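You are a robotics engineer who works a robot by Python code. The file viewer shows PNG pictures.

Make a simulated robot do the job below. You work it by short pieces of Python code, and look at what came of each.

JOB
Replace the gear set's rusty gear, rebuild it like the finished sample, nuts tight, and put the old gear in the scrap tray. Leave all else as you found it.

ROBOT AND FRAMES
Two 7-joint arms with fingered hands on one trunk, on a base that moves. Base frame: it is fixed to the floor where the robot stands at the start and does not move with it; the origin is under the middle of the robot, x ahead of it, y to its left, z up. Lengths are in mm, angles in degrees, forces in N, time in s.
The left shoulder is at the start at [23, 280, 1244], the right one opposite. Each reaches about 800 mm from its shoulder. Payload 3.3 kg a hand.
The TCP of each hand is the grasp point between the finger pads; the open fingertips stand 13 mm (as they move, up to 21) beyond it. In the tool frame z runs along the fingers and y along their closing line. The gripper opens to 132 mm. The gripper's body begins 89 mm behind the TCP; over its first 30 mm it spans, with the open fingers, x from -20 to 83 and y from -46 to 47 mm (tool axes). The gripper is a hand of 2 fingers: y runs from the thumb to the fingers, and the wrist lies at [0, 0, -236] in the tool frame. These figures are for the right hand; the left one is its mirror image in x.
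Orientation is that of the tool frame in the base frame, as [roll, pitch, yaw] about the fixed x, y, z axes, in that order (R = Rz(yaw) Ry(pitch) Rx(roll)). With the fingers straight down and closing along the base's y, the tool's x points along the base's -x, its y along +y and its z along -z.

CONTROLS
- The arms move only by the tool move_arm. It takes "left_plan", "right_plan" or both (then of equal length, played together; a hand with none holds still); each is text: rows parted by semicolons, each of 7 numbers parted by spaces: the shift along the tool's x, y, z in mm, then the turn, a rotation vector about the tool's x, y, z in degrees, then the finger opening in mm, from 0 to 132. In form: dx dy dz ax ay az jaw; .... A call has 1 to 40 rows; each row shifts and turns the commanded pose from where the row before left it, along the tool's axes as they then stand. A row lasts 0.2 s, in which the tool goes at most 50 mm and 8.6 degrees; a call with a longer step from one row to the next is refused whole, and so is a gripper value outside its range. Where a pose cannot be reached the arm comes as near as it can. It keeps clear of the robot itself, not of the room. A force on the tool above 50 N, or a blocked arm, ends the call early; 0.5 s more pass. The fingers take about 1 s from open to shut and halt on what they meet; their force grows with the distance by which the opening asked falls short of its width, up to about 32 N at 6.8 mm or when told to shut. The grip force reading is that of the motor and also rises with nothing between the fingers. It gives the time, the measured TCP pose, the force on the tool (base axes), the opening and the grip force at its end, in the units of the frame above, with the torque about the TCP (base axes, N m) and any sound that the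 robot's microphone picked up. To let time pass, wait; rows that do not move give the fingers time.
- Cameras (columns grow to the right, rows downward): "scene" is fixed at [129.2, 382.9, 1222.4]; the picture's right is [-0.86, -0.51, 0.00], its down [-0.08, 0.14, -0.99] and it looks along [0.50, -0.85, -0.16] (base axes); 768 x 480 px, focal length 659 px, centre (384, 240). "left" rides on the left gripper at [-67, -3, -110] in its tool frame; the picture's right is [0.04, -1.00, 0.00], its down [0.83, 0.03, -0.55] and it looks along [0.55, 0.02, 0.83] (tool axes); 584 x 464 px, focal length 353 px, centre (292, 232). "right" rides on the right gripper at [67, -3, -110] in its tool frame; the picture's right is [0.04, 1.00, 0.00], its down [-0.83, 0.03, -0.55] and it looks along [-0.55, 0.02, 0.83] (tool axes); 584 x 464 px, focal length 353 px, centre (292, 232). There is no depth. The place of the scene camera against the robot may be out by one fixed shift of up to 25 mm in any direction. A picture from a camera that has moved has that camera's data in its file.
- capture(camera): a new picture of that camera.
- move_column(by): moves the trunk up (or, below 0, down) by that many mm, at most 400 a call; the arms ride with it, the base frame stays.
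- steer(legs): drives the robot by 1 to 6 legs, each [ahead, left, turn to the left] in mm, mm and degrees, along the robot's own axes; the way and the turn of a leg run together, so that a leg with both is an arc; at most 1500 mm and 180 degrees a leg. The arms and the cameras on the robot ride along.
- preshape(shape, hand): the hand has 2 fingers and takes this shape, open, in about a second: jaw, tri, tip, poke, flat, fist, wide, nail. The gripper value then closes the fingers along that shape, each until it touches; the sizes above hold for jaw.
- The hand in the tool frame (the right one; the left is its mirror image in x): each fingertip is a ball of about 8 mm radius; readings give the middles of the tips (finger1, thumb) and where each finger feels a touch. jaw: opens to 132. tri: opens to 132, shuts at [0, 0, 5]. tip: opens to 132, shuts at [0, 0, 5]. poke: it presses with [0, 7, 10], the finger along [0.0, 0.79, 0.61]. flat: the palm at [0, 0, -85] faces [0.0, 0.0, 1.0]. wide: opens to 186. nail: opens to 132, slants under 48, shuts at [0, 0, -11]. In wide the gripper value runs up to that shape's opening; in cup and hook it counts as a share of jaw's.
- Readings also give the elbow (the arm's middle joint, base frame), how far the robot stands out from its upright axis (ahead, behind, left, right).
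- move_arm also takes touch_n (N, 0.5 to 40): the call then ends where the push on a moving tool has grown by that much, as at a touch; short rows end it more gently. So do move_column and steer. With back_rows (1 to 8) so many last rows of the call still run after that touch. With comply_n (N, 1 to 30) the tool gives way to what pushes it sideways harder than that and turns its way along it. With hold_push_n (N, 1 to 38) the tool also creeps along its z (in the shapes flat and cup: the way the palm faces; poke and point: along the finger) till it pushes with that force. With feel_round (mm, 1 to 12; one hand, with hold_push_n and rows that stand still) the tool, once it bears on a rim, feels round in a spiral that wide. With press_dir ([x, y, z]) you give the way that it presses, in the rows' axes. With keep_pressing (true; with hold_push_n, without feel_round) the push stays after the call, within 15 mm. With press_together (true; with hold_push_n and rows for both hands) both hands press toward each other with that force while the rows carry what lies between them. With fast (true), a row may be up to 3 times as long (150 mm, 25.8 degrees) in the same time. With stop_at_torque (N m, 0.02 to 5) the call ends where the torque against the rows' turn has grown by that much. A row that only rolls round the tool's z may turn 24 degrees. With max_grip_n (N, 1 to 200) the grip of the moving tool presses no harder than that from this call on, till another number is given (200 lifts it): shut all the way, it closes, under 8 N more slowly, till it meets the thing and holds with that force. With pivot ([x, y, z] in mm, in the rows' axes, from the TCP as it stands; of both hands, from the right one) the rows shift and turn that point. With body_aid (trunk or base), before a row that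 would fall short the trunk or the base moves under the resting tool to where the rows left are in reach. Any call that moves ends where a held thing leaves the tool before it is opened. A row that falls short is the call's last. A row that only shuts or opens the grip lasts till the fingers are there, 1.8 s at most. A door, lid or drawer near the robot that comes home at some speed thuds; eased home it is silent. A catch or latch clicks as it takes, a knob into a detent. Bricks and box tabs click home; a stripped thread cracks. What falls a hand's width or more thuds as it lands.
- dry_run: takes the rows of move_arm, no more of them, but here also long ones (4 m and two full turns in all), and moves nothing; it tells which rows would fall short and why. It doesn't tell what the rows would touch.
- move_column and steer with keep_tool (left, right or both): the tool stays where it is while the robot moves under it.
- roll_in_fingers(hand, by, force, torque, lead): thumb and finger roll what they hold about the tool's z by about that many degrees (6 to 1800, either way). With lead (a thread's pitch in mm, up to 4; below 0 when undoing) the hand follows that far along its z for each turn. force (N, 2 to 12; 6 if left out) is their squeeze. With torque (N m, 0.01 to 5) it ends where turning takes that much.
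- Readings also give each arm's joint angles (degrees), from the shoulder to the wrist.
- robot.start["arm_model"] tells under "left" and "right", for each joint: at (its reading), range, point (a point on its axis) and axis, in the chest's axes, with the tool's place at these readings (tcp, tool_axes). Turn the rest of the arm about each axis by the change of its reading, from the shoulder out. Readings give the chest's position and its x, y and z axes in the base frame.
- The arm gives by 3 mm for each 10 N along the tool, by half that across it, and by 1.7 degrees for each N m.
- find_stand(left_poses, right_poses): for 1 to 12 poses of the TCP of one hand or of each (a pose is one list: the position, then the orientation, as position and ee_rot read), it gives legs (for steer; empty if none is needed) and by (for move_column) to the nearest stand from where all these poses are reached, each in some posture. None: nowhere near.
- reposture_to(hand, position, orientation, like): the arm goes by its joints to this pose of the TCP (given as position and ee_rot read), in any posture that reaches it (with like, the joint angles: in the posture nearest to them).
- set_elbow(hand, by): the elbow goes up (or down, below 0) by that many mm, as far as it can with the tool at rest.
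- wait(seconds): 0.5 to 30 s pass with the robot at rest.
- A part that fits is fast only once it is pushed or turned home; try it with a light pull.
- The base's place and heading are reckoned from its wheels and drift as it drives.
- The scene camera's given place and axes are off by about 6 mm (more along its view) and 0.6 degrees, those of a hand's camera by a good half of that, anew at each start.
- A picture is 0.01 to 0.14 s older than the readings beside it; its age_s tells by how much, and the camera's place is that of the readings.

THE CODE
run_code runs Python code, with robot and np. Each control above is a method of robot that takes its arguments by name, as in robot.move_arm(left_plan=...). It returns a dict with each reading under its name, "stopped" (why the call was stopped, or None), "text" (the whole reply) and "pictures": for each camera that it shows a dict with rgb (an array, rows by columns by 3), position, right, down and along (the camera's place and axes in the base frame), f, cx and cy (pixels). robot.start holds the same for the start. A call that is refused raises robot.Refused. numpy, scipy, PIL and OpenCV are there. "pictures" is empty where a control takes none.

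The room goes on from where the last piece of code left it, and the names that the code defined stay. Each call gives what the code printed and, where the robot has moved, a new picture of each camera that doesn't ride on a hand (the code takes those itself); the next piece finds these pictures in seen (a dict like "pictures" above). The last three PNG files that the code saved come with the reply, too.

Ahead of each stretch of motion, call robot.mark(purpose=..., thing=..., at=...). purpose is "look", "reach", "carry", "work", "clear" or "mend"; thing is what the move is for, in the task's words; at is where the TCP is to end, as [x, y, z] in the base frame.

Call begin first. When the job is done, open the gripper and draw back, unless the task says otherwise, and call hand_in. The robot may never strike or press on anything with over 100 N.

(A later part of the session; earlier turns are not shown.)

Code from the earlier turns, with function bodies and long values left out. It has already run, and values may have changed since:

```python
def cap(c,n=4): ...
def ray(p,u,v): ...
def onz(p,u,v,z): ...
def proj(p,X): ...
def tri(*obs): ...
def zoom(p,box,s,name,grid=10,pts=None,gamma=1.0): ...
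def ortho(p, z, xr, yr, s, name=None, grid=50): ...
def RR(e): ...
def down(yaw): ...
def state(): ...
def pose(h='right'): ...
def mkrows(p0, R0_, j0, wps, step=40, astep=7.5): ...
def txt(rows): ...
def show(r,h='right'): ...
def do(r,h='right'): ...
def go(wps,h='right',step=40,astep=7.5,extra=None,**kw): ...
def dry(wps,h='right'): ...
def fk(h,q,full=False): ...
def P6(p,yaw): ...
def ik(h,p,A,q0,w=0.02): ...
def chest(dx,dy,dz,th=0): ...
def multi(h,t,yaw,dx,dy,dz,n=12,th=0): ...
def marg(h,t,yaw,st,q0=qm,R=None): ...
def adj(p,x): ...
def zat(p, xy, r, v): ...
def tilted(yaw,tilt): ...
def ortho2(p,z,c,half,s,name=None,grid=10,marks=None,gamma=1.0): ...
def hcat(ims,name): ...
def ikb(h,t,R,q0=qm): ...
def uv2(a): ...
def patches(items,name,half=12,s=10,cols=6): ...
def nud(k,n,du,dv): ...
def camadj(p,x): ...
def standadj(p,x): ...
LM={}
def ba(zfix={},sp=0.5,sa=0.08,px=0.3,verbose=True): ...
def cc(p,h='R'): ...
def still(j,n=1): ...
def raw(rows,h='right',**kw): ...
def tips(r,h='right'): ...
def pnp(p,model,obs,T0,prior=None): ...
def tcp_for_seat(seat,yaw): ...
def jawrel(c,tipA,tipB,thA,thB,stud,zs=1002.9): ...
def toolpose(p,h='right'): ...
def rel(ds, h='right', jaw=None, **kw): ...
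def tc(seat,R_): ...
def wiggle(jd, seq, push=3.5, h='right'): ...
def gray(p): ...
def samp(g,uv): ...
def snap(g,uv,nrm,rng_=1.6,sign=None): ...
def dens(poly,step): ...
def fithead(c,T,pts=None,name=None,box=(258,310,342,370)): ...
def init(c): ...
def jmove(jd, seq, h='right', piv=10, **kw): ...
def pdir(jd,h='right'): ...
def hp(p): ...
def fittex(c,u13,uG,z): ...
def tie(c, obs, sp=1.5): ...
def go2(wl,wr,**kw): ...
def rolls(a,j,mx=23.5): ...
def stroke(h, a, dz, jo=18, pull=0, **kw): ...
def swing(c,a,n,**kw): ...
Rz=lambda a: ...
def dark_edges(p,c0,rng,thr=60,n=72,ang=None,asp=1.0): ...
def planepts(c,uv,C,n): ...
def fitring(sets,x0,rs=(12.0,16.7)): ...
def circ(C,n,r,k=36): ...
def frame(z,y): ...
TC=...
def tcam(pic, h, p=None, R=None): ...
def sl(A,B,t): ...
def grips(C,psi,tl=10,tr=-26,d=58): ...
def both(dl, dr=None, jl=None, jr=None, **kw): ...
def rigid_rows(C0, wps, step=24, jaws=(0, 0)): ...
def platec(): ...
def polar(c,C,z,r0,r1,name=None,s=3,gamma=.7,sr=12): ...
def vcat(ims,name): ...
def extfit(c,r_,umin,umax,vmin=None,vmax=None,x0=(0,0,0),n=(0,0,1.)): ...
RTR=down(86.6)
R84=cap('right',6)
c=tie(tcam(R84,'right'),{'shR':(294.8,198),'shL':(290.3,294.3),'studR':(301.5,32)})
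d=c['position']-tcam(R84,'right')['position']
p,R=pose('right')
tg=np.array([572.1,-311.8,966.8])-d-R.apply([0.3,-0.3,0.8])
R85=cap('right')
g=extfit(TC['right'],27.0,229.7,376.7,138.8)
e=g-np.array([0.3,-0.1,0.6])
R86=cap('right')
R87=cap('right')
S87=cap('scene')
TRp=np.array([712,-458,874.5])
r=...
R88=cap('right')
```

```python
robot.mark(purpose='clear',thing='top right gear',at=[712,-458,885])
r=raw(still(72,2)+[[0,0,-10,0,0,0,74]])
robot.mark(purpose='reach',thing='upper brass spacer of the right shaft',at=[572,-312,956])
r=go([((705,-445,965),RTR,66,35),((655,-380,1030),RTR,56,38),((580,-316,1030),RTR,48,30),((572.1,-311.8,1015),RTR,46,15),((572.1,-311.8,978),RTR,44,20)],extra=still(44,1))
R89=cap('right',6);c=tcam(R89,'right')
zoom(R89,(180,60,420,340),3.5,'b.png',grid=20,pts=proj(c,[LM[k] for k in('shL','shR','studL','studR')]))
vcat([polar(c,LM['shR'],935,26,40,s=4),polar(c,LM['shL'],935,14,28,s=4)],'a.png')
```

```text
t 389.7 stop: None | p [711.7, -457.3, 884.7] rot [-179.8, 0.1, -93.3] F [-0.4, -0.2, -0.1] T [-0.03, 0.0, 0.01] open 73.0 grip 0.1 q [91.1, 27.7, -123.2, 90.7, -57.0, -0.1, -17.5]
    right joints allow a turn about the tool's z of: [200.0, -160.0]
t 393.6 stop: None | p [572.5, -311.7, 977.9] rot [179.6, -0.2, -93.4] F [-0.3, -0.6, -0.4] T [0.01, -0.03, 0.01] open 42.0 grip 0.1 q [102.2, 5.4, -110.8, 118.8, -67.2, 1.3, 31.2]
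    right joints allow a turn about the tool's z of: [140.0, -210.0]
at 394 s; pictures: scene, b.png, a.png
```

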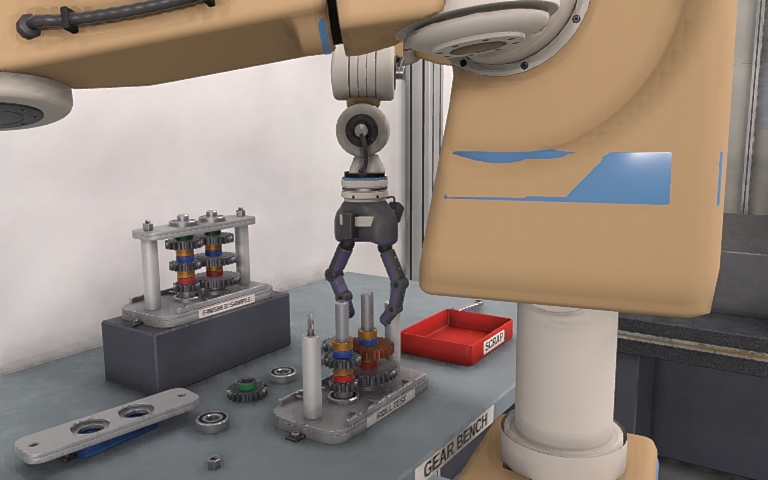

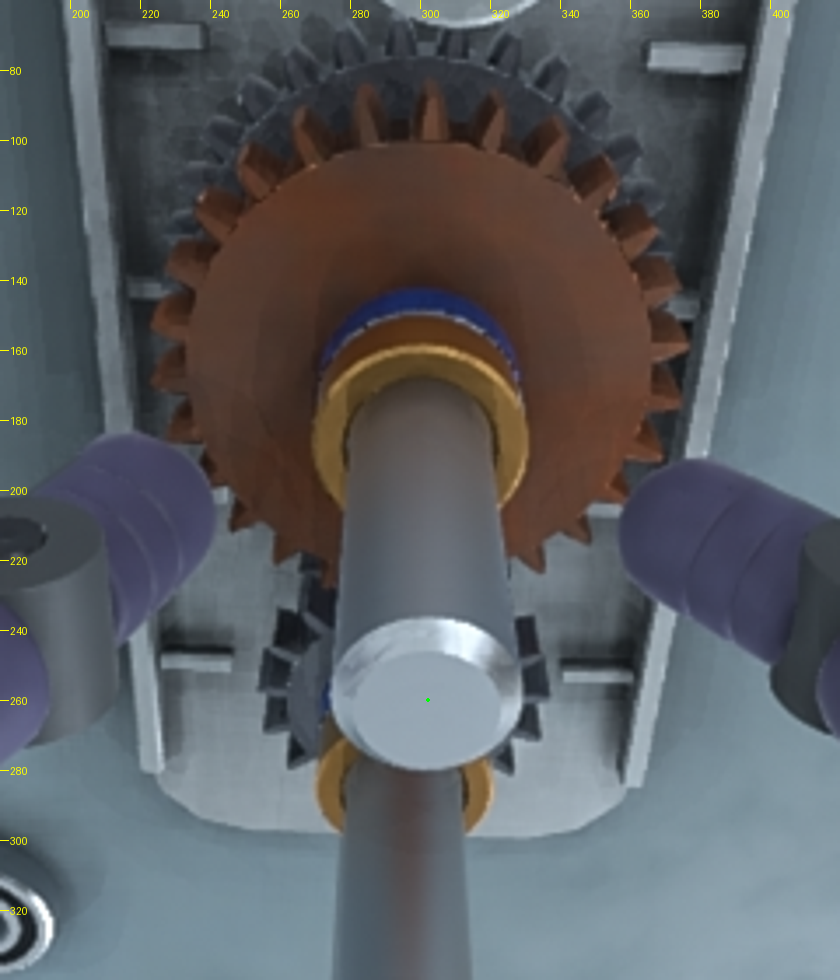

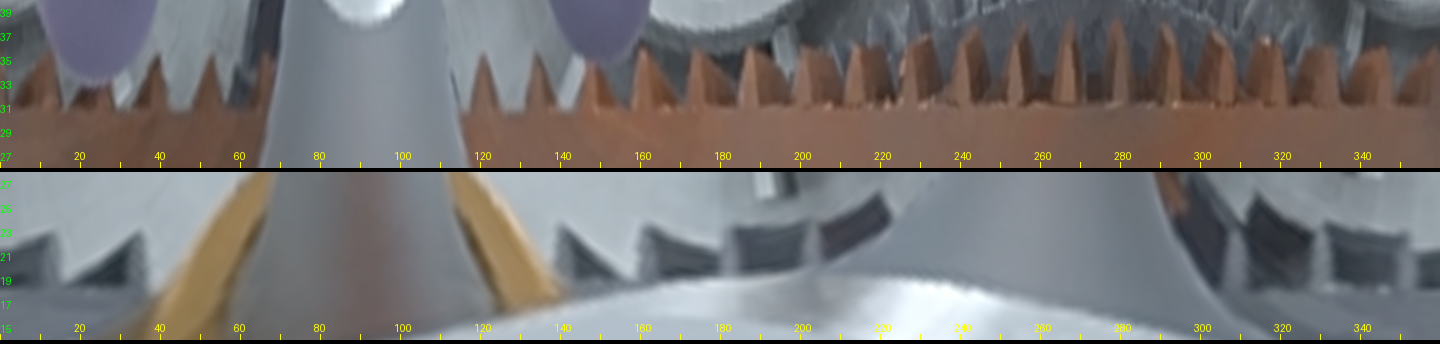

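```python
g=extfit(TC['right'],31.0,233,365.5,100.3,None,(0,0,43))
s_=extfit(TC['right'],13.0,269,331,158,None,(0,0,23))
e=np.array([g[0]-0.3,g[1]+0.1,g[2]-20-1.2]);print(e)
r=raw([list(e*0.4)+[0,0,0,40]]*2+[list(e*0.2)+[0,0,0,38]]+still(38,1))
R90=cap('right');zoom(R90,(200,120,400,320),4,'a.png',grid=20)
S90=cap('scene');zoom(S90,(310,280,420,380),8,'c.png',grid=20)
```

```text
centre [ 0.33 -0.13 43.1 ] res [ 0. -0. -0.]
centre [ 1.09  0.12 22.15] res [-0. -0.  0.]
[ 0.026 -0.034 21.9  ]
t 394.5 stop: None | p [572.8, -312.1, 957.2] rot [179.6, -0.3, -93.4] F [0.3, 0.8, -0.4] T [-0.01, -0.01, -0.01] open 37.2 grip 0.1 q [99.2, 4.7, -112.9, 117.0, -66.3, -1.7, 29.7]
    right joints allow a turn about the tool's z of: [140.0, -210.0]
at 395 s; pictures: scene, a.png, c.png
```

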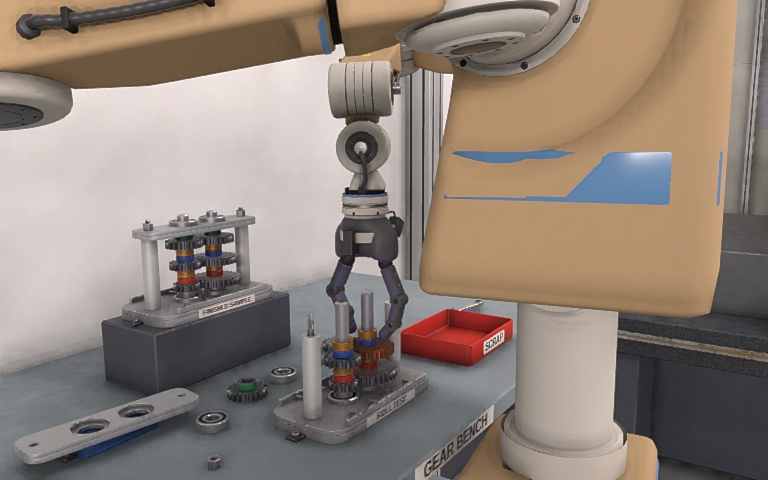

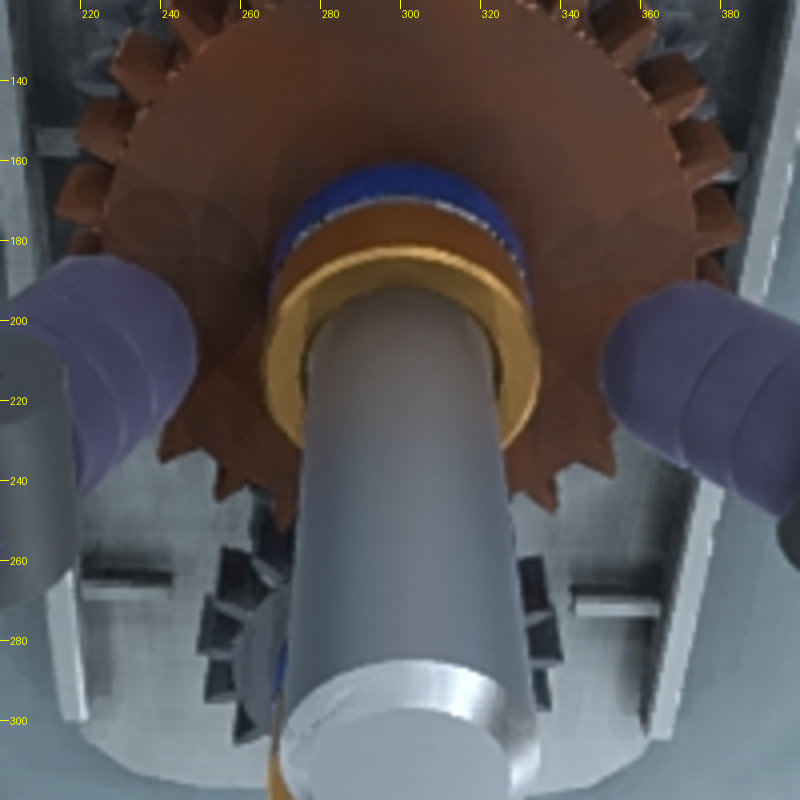

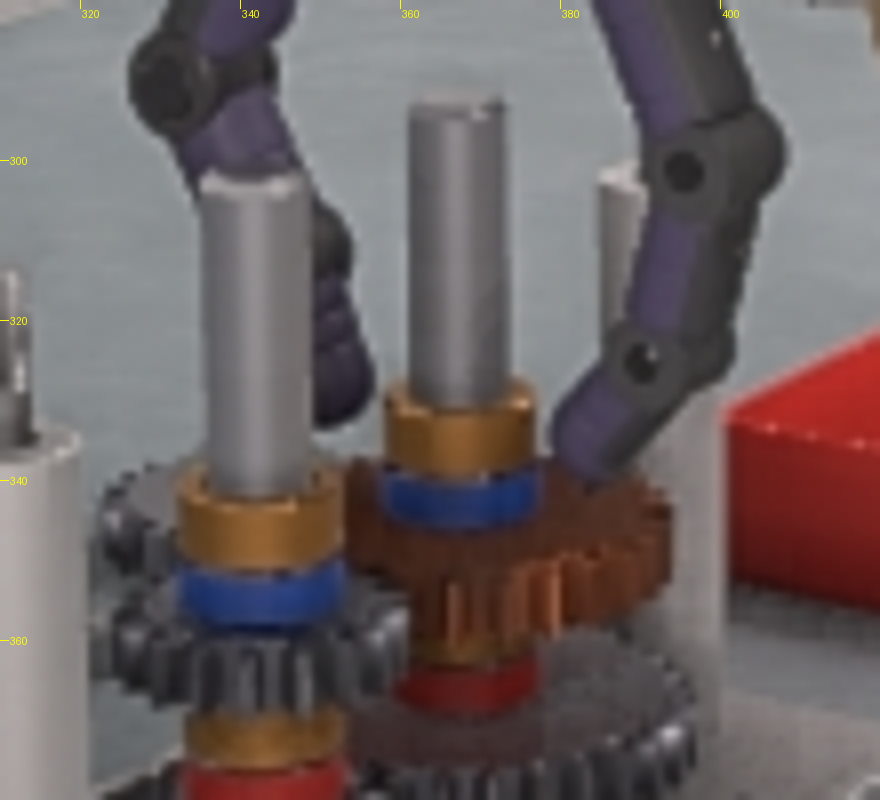

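```python
s_=extfit(TC['right'],13.0,265.5,335.3,181.2,None,(0,0,2))
r=raw([[0,0,1.2,0,0,0,34]]+still(0,3),max_grip_n=11);tips(r)
SPgrip=pose('right');R91=cap('right')
zoom(R91,(200,120,400,320),4,'a.png',grid=20)
if 17<r['right_opening']<28:
    robot.mark(purpose='carry',thing='upper brass spacer of the right shaft',at=[700,-530,874])
    r=rel([([0,0,10],2),([0,0,60],6)],touch_n=6);tips(r)
SPup=pose('right');R92=cap('right');S92=cap('scene')
zoom(R92,(140,0,460,340),3,'b.png',grid=20);zoom(S92,(280,240,440,400),6,'c.png',grid=20)
```

```text
centre [0.57 0.17 1.96] res [0. 0. 0.]
t 396.2 stop: None | p [572.8, -310.8, 955.5] rot [179.6, -0.2, -93.4] F [-0.5, 0.5, 0.1] T [0.06, 0.01, -0.03] open 21.2 grip 11.1 q [99.0, 4.6, -113.0, 116.8, -66.3, -1.9, 29.6]
    right joints allow a turn about the tool's z of: [140.0, -210.0]
{'right_fingertips': [[-0.1, 17.6, 5.6], [0.2, -19.0, 4.4]], 'right_touch': [[1.4, 12.9, 5.2], [0.8, -13.6, 5.3]]}
t 399.5 stop: None | p [573.0, -311.2, 1023.0] rot [179.6, -0.2, -93.4] F [-0.2, -0.3, -1.1] T [0.0, 0.03, 0.02] open 21.3 grip 4.3 q [108.8, 7.1, -105.8, 121.9, -69.0, 8.7, 33.5]
    right joints allow a turn about the tool's z of: [140.0, -210.0]
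{'right_fingertips': [[0.6, 19.0, 4.4], [0.2, -19.0, 4.4]], 'right_touch': [[1.1, 13.8, 4.8], [1.2, -12.7, 4.4]]}
at 400 s; pictures: scene, a.png, b.png, c.png
```

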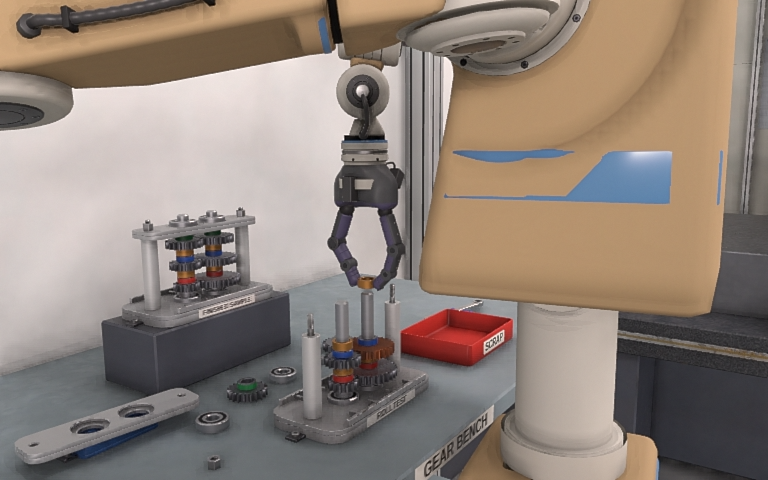

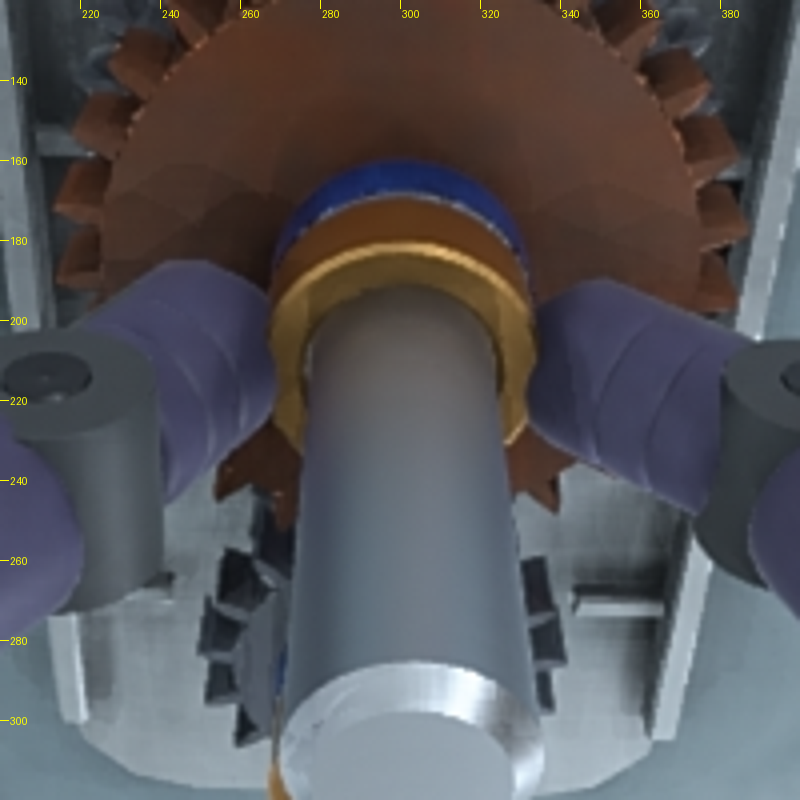

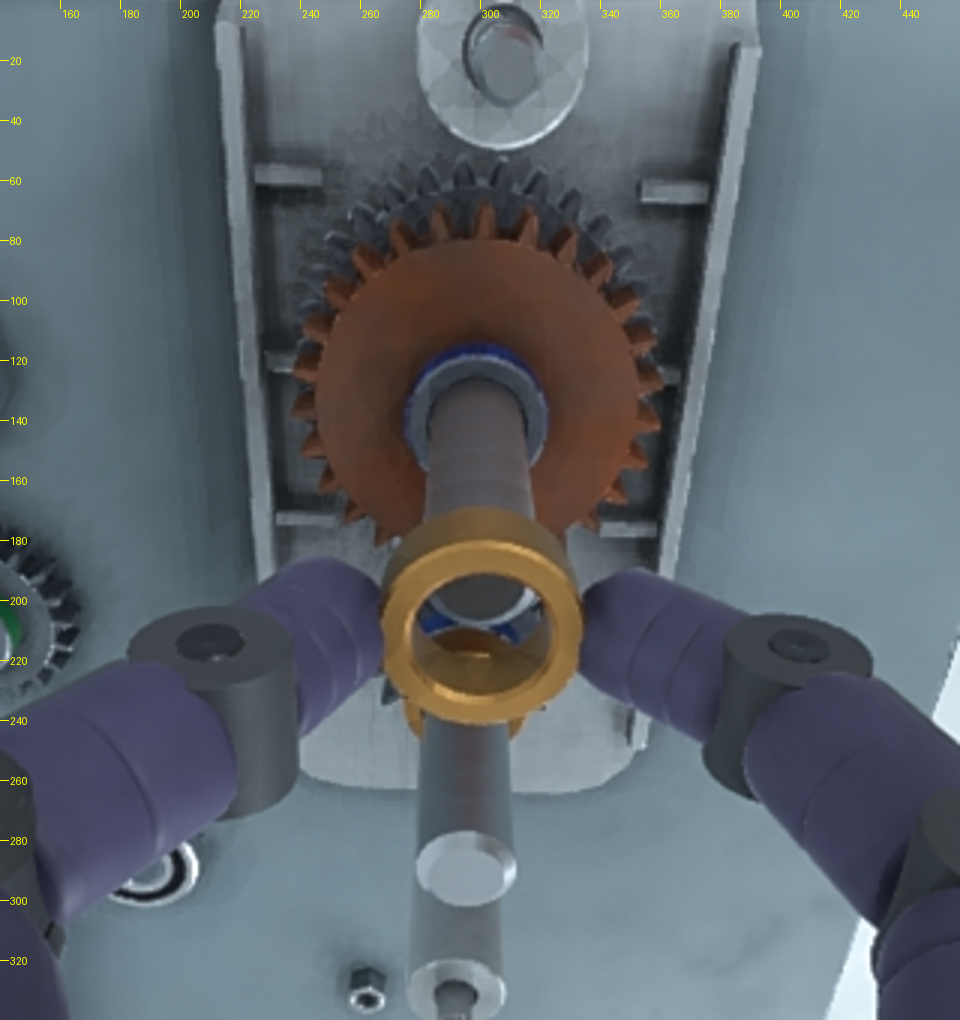

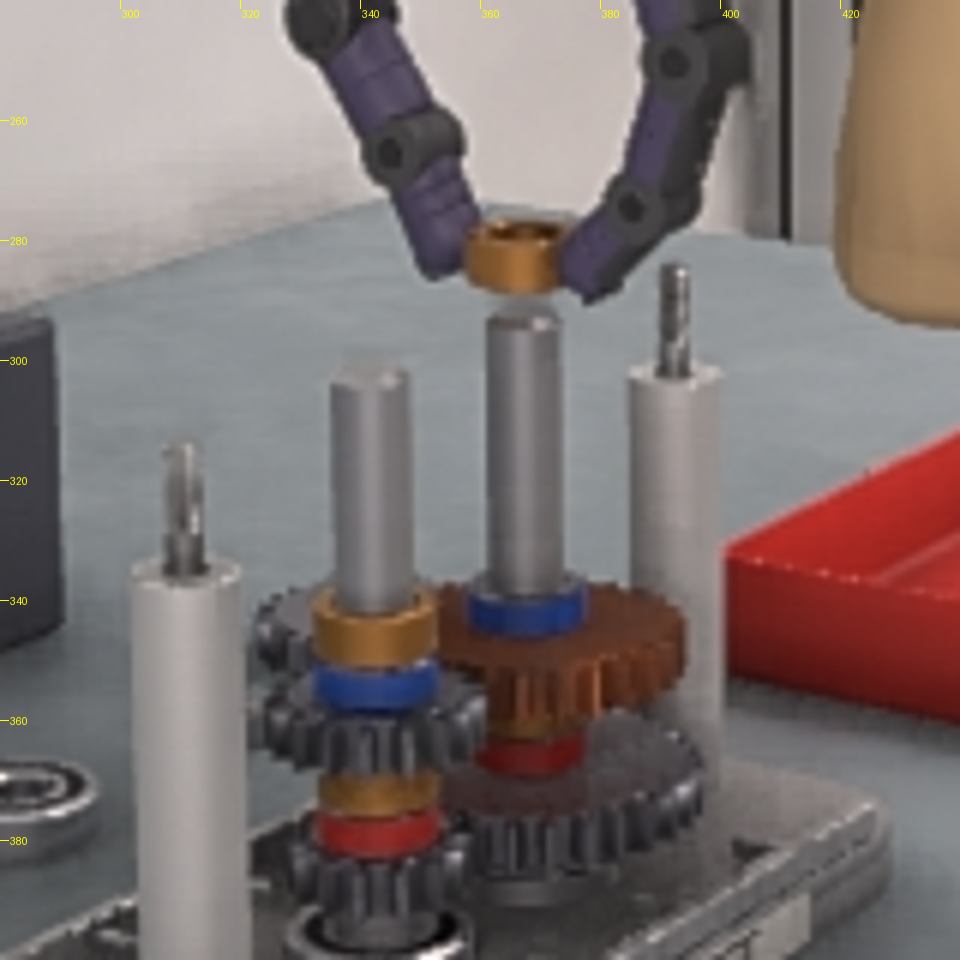

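```python
SPp=np.array([700,-530,874.5])
r=go([((592,-328,1030),RTR,0,15),((668,-450,1010),RTR,0,32),((698,-526,950),RTR,0,32),(SPp+[0,0,11],RTR,0,26)]);tips(r)
if r['stopped'] is None: r=rel([([0,0,-6],1),([0,0,-9],4)],touch_n=2.5);tips(r)
SPpark=pose('right');R93=cap('right')
zoom(R93,(140,60,460,340),3,'b.png',grid=20)
```

```text
t 403.4 stop: None | p [698.0, -530.4, 887.0] rot [-179.9, 0.2, -93.4] F [0.0, -0.3, -0.6] T [0.0, 0.01, 0.02] open 22.2 grip 5.1 q [92.8, 41.1, -124.5, 97.1, -56.9, -2.2, -25.5]
    right joints allow a turn about the tool's z of: [210.0, -150.0]
{'right_fingertips': [[0.6, 19.0, 4.4], [0.2, -19.0, 4.4]], 'right_touch': [[1.2, 13.7, 5.4], [0.5, -12.6, 5.3]]}
t 405.1 stop: stopped in row 5 (right hand): the force on the tool changed by as much as was asked; the commanded pose now lies on the row's line, as far along as the tool got | p [698.5, -530.3, 874.0] rot [-179.9, 0.2, -93.4] F [0.2, 0.3, -0.2] T [0.0, 0.01, 0.01] open 23.0 grip 5.3 q [90.8, 40.3, -124.7, 95.0, -55.4, -2.6, -26.6]
    right joints allow a turn about the tool's z of: [210.0, -150.0] / stopped in row 5 (right hand): the force on the tool changed by as much as was asked; the commanded pose now lies on the row's line, as far along as the tool got
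{'right_fingertips': [[0.6, 19.0, 4.4], [0.4, -19.3, 4.2]], 'right_touch': [[1.6, 13.2, 4.9], [0.9, -12.8, 3.4]]}
at 405 s; pictures: scene, b.png
```

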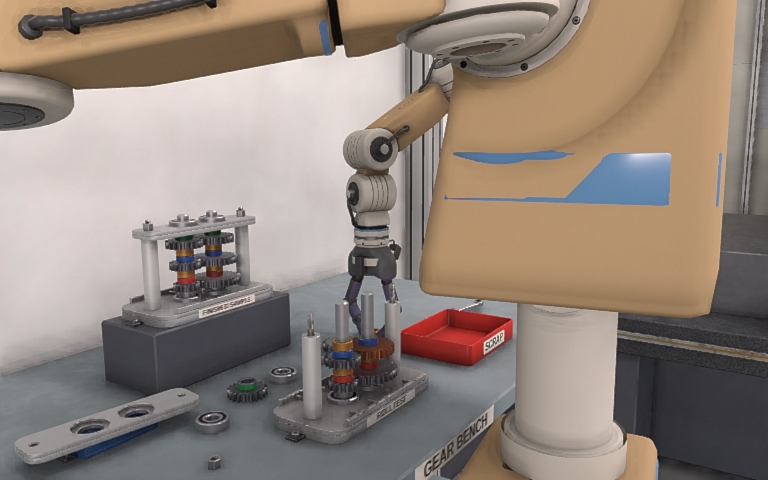

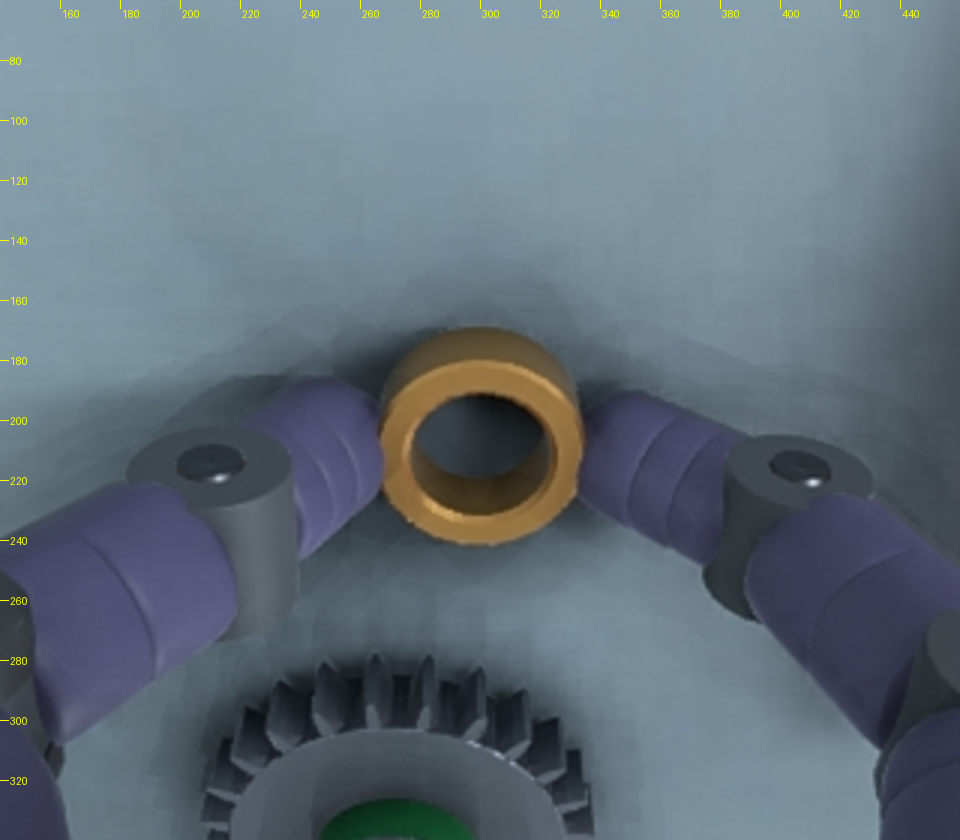

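```python
print([ (yw,ikb('right',(552,-560,z),down(yw))[1:]) for yw in (87,130,177) for z in (877,1000)])
robot.mark(purpose='clear',thing='upper brass spacer of the right shaft',at=[698,-530,885])
r=raw(still(38,2)+[[0,0,-10,0,0,0,42]])
robot.mark(purpose='reach',thing='rusty gear',at=[572,-314,936])
r=go([((694,-510,965),RTR,56,35),((655,-400,1030),RTR,76,38),((582,-320,1028),RTR,88,30),((572,-313.6,1005),RTR,90,20),((572,-313.6,960),RTR,88,23)],extra=still(88,1))
R94=cap('right',6);c=tcam(R94,'right')
zoom(R94,(160,60,440,340),3.5,'b.png',grid=20)
vcat([polar(c,LM['shR'],935,26,40,s=4)],'a.png')
```

```text
[(87, (np.float64(0.02362543717936644), np.float64(16.207090124666692))), (87, (np.float64(3.010228753632861), np.float64(2.842170943040401e-14))), (130, (np.float64(0.02343303908011649), np.float64(16.209026263149752))), (130, (np.float64(3.000851264436941), np.float64(7.44648787076585e-12))), (177, (np.float64(0.020580899914750882), np.float64(16.203419703396605))), (177, (np.float64(2.997365307097891), np.float64(2.842170943040401e-14)))]
t 406.8 stop: None | p [698.3, -530.1, 884.7] rot [-179.9, 0.1, -93.3] F [-0.7, 0.1, -1.1] T [-0.01, 0.03, -0.04] open 40.1 grip 0.1 q [92.3, 41.0, -124.2, 96.5, -56.8, -2.3, -25.9]
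    right joints allow a turn about the tool's z of: [210.0, -150.0]
t 411.0 stop: None | p [572.6, -312.3, 959.0] rot [179.9, 0.1, -93.5] F [-1.0, -0.3, 0.3] T [0.04, 0.0, -0.03] open 89.4 grip 0.1 q [99.6, 4.9, -112.9, 117.5, -66.1, -2.0, 30.0]
    right joints allow a turn about the tool's z of: [140.0, -210.0]
at 411 s; pictures: scene, b.png, a.png
```

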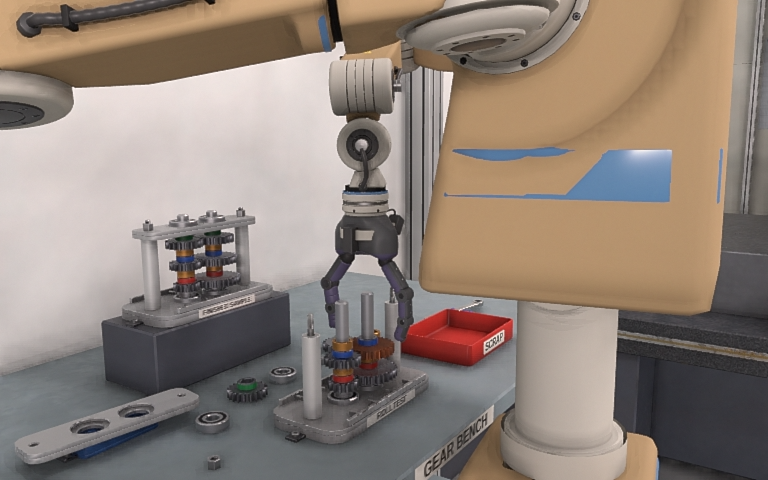

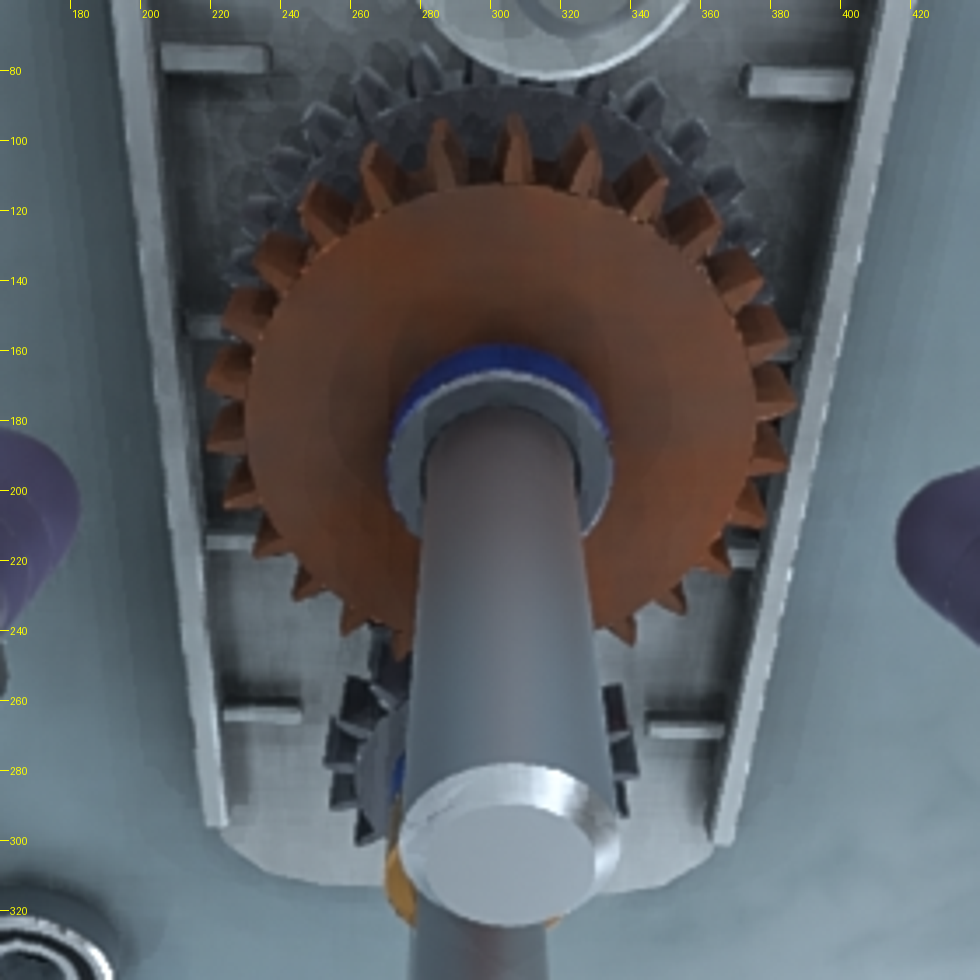

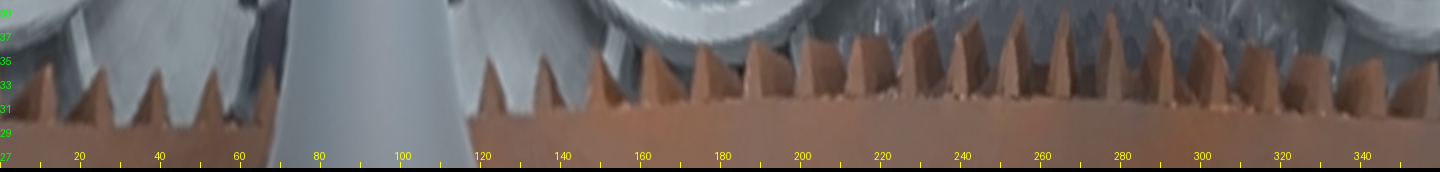

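```python
g=extfit(TC['right'],31.0,229.7,376,112.3,None,(0,0,24))
e=g-np.array([-1.7,-0.1,0.6]);print(e)
r=raw([list(e*0.4)+[0,0,0,86]]*2+[list(e*0.2)+[0,0,0,82]]+still(82,1))
R95=cap('right');zoom(R95,(160,60,440,340),3,'a.png',grid=20)
r=raw(still(0,3),max_grip_n=22);tips(r)
RUgrip=pose('right');R96=cap('right');zoom(R96,(160,60,440,340),3,'b.png',grid=20)
```

```text
centre [ 0.39  1.29 24.55] res [ 0. -0.  0.]
[ 2.09   1.386 23.946]
t 412.2 stop: None | p [571.3, -314.8, 935.2] rot [-179.9, 0.0, -93.3] F [-0.4, 0.5, 0.3] T [0.03, -0.01, 0.01] open 81.2 grip 0.0 q [96.0, 4.6, -115.4, 115.9, -65.0, -5.7, 28.3]
    right joints allow a turn about the tool's z of: [140.0, -210.0]
t 413.9 stop: None | p [571.0, -314.5, 935.0] rot [-180.0, 0.0, -93.3] F [-1.4, 1.5, -0.2] T [0.05, 0.0, 0.0] open 61.8 grip 21.8 q [96.0, 4.6, -115.4, 115.8, -64.9, -5.7, 28.3]
    right joints allow a turn about the tool's z of: [140.0, -210.0]
{'right_fingertips': [[1.2, 38.0, 5.3], [0.8, -41.7, 4.5]], 'right_touch': [[-0.7, 33.4, 5.5], [1.3, -36.9, 5.1]]}
at 414 s; pictures: scene, a.png, b.png
```

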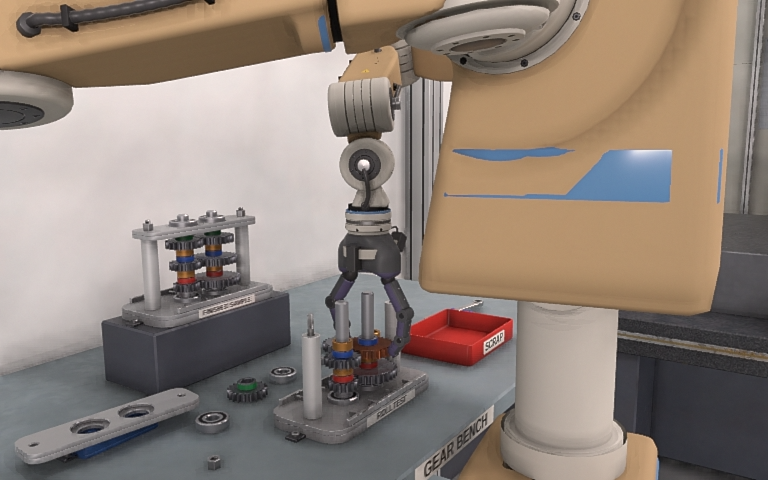

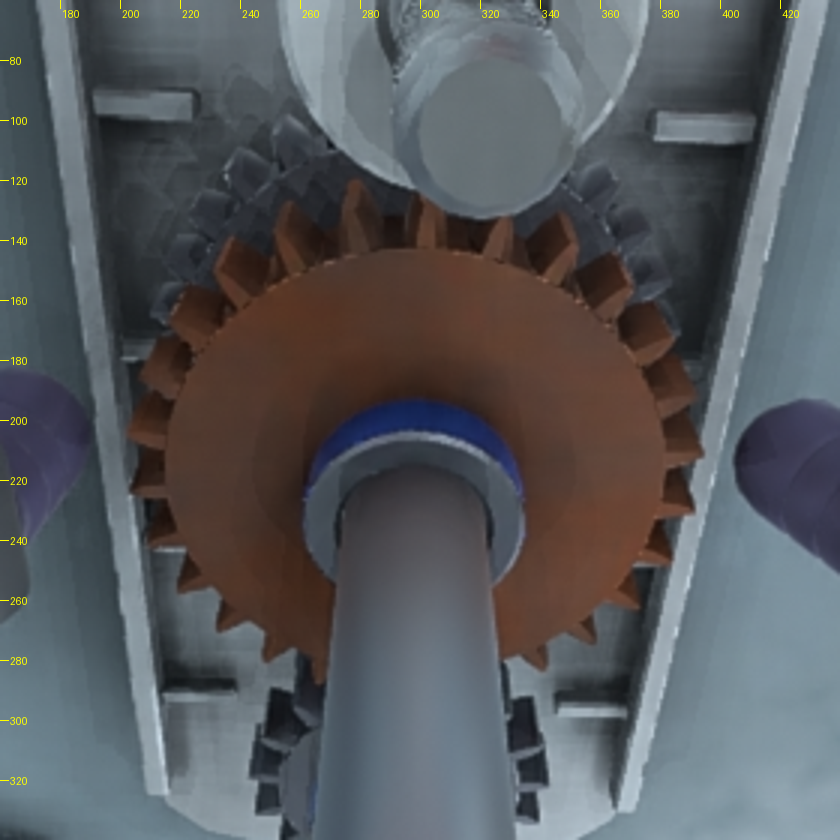

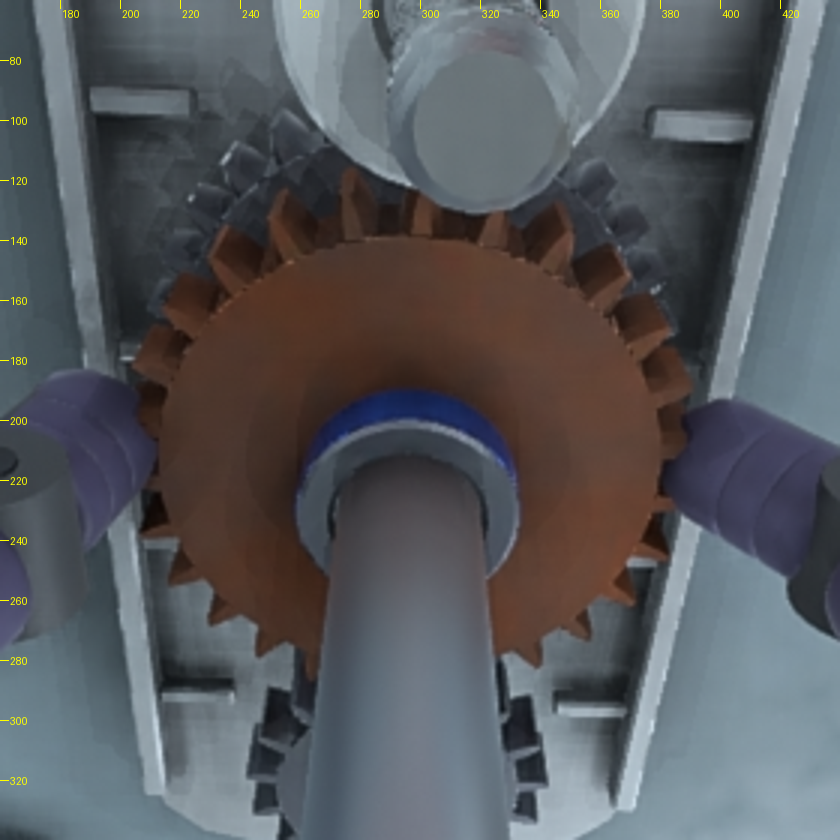

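```python
robot.mark(purpose='carry',thing='rusty gear',at=[556,-562,879])
r=rel([([-0.1,0.9,6],2),([0,0,16],2),([0,0,68],7)],touch_n=9);tips(r)
RUup=pose('right');R97=cap('right',6);S97=cap('scene')
zoom(R97,(140,0,460,340),3,'b.png',grid=20);zoom(S97,(280,240,440,420),5.5,'c.png',grid=20)
RT=down(131.7)
wps=[((590,-345,1028),down(92),0,22),((592,-440,1015),down(106),0,36),((566,-540,955),down(124),0,36),((556,-562,915),RT,0,30),((556,-562,892),RT,0,23)]
dry(wps)
```

```text
t 418.1 stop: None | p [571.9, -314.8, 1023.4] rot [-179.9, 0.2, -93.3] F [0.3, 0.4, -2.9] T [0.01, -0.01, -0.02] open 61.8 grip 21.9 q [109.3, 7.7, -105.6, 123.3, -69.0, 8.5, 34.2]
    right joints allow a turn about the tool's z of: [140.0, -210.0]
{'right_fingertips': [[1.2, 38.0, 5.3], [0.8, -41.7, 4.5]], 'right_touch': [[0.0, 33.1, 5.1], [-0.3, -36.5, 4.5]]}
every row is in reach
right fingertips at the last pose, as now bent (base frame): [[525.0, -587.0, 890.0], [584.0, -535.0, 889.0]]
at 418 s; pictures: scene, b.png, c.png
```

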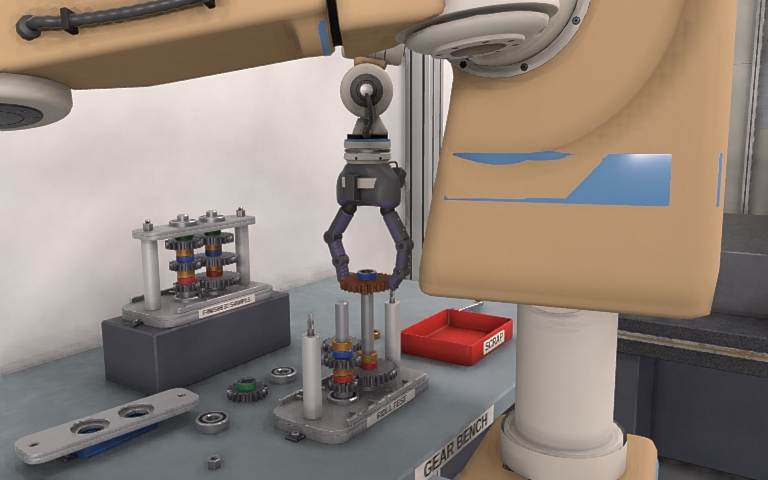

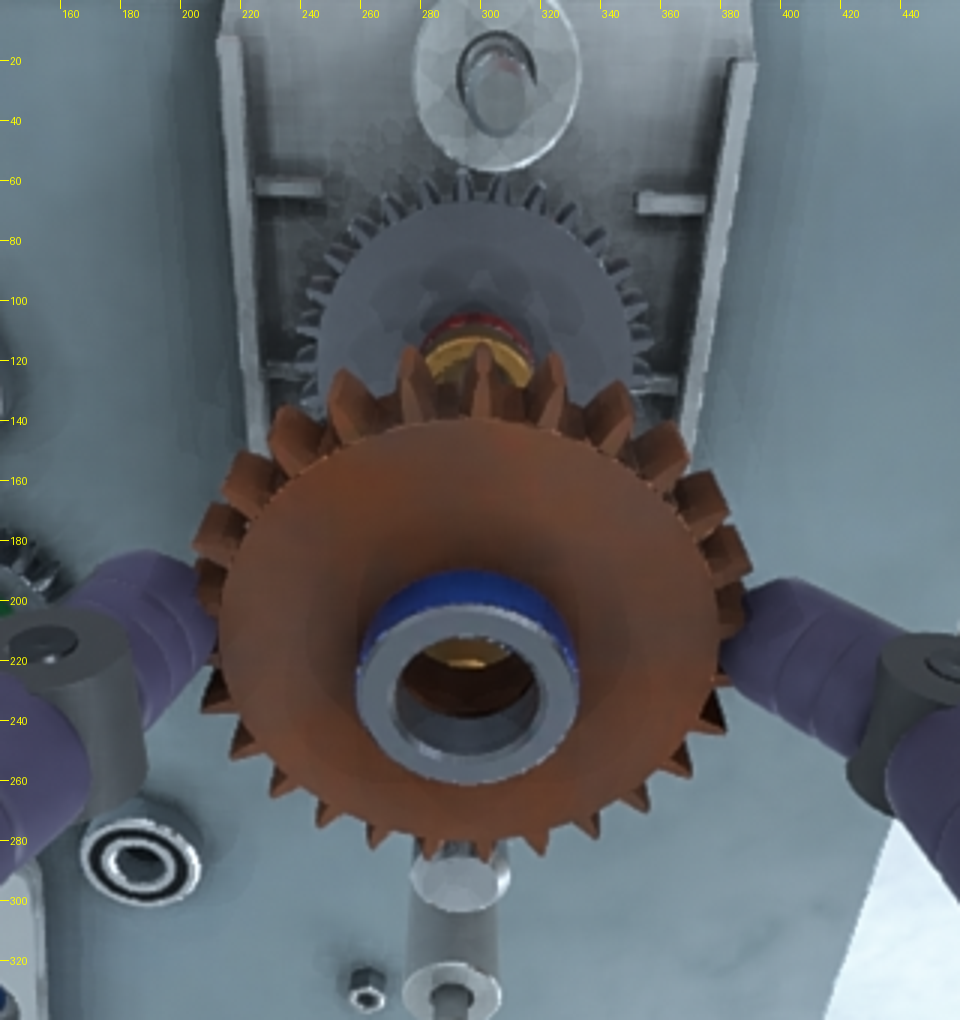

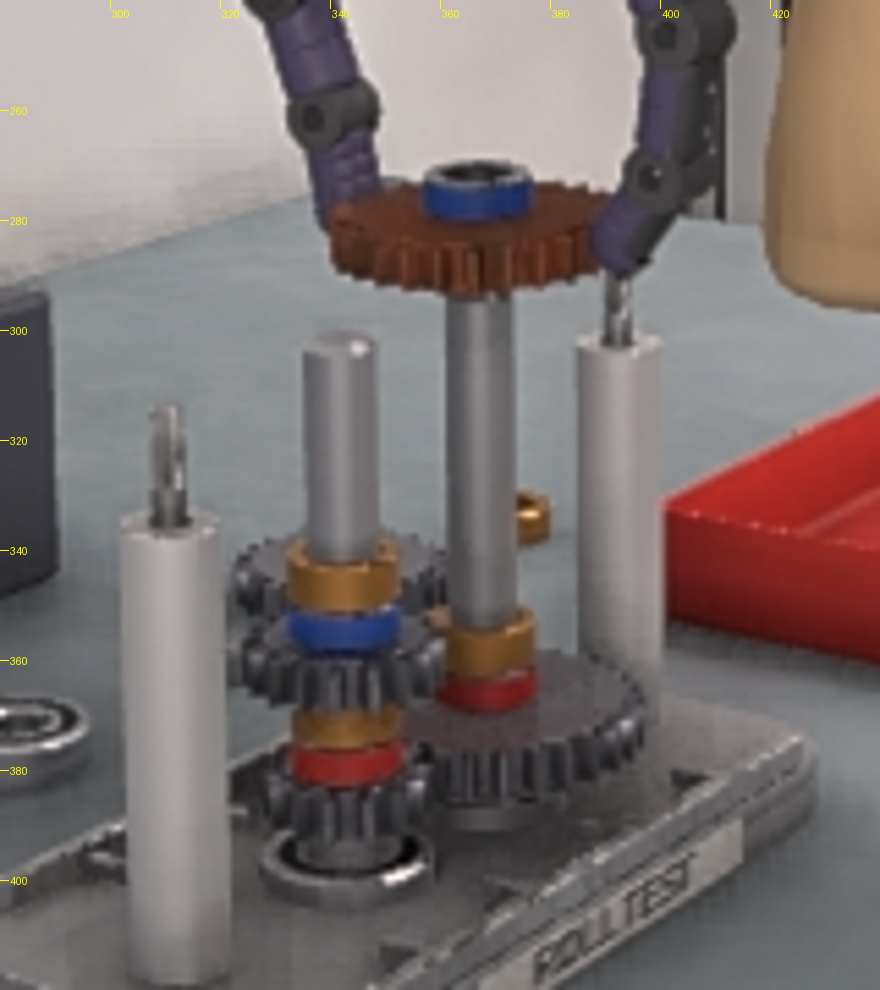

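```python
L98=cap('left',6);cl=tcam(L98,'left')
zoom(L98,(200,60,380,220),5,'a.png',grid=10)
vcat([polar(cl,(834.2,133.8),872,26,40,s=4)],'b.png')
print(pose('left')[0])
```

```text
[819.3 137.1 924.8]
at 418 s; pictures: a.png, b.png
```

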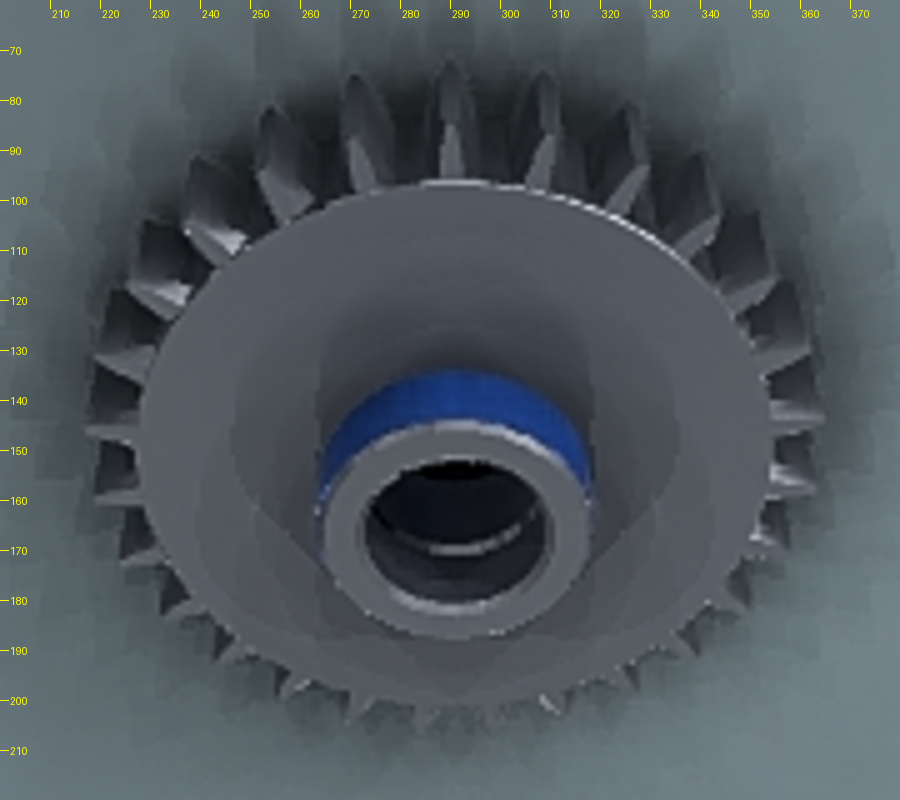

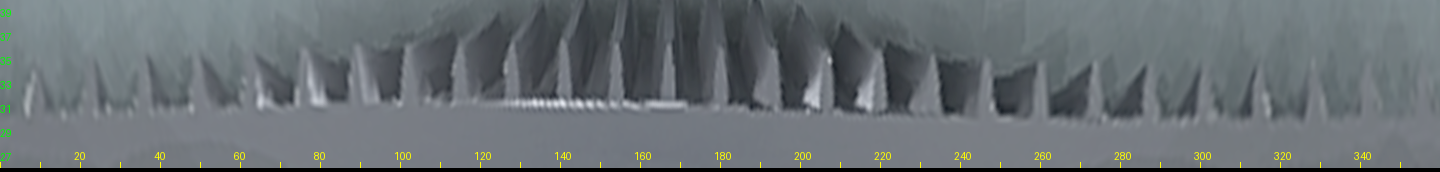

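```python
gN=extfit(cl,31.0,227.5,354.3,95.8,201,(834,133,872))
RN=tilted(166.8,16);offN=RN.apply([-1,-1.0,0])
GN=np.array([gN[0],gN[1],gN[2]-3.5])+2.1*np.r_[uv2(166.8)[:2],0]-RN.apply([0,0,5])-offN;print(GN)
wr=[((590,-345,1030),down(92),0,20),((594,-440,1024),down(106),0,34),((566,-540,960),down(124),0,34),((556,-562,918),RT,0,28),((556,-562,892),RT,0,20)]
wl=[(GN-12*RN.apply([0,0,1]),RN,90,12)]
r=go2(wl,wr);tips(r,'right')
L99=cap('left',6);R99=cap('right')
zoom(L99,(160,60,440,320),3.5,'a.png',grid=20);zoom(R99,(0,0,584,464),1.6,'b.png',grid=50)
```

```text
centre [834.58 134.3  870.59] res [-0.2  0.2  0.2 -0.3]
[831.902 133.903 872.176]
t 421.8 stop: None | p [829.0, 134.6, 883.4] rot [-179.9, -16.2, -13.0] F [0.2, -0.6, 0.4] T [0.02, 0.01, 0.0] open 87.6 grip 0.0 q [77.1, 16.6, -104.3, 26.7, -53.6, 11.1, -2.8]
    left joints allow a turn about the tool's z of: [200.0, -180.0] / right joints allow a turn about the tool's z of: [230.0, -110.0]
t 421.8 stop: None | p [554.7, -560.8, 895.3] rot [179.7, 0.1, -48.7] F [0.8, -0.3, -2.8] T [0.02, 0.04, -0.03] open 61.8 grip 22.4 q [89.5, 59.6, -124.1, 131.0, -62.7, -22.3, -59.0]
    left joints allow a turn about the tool's z of: [200.0, -180.0] / right joints allow a turn about the tool's z of: [230.0, -110.0]
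{'right_fingertips': [[1.2, 38.0, 5.3], [0.8, -41.7, 4.5]], 'right_touch': [[-0.4, 34.2, 5.5], [-0.1, -37.4, 5.1]]}
at 422 s; pictures: scene, a.png, b.png
```

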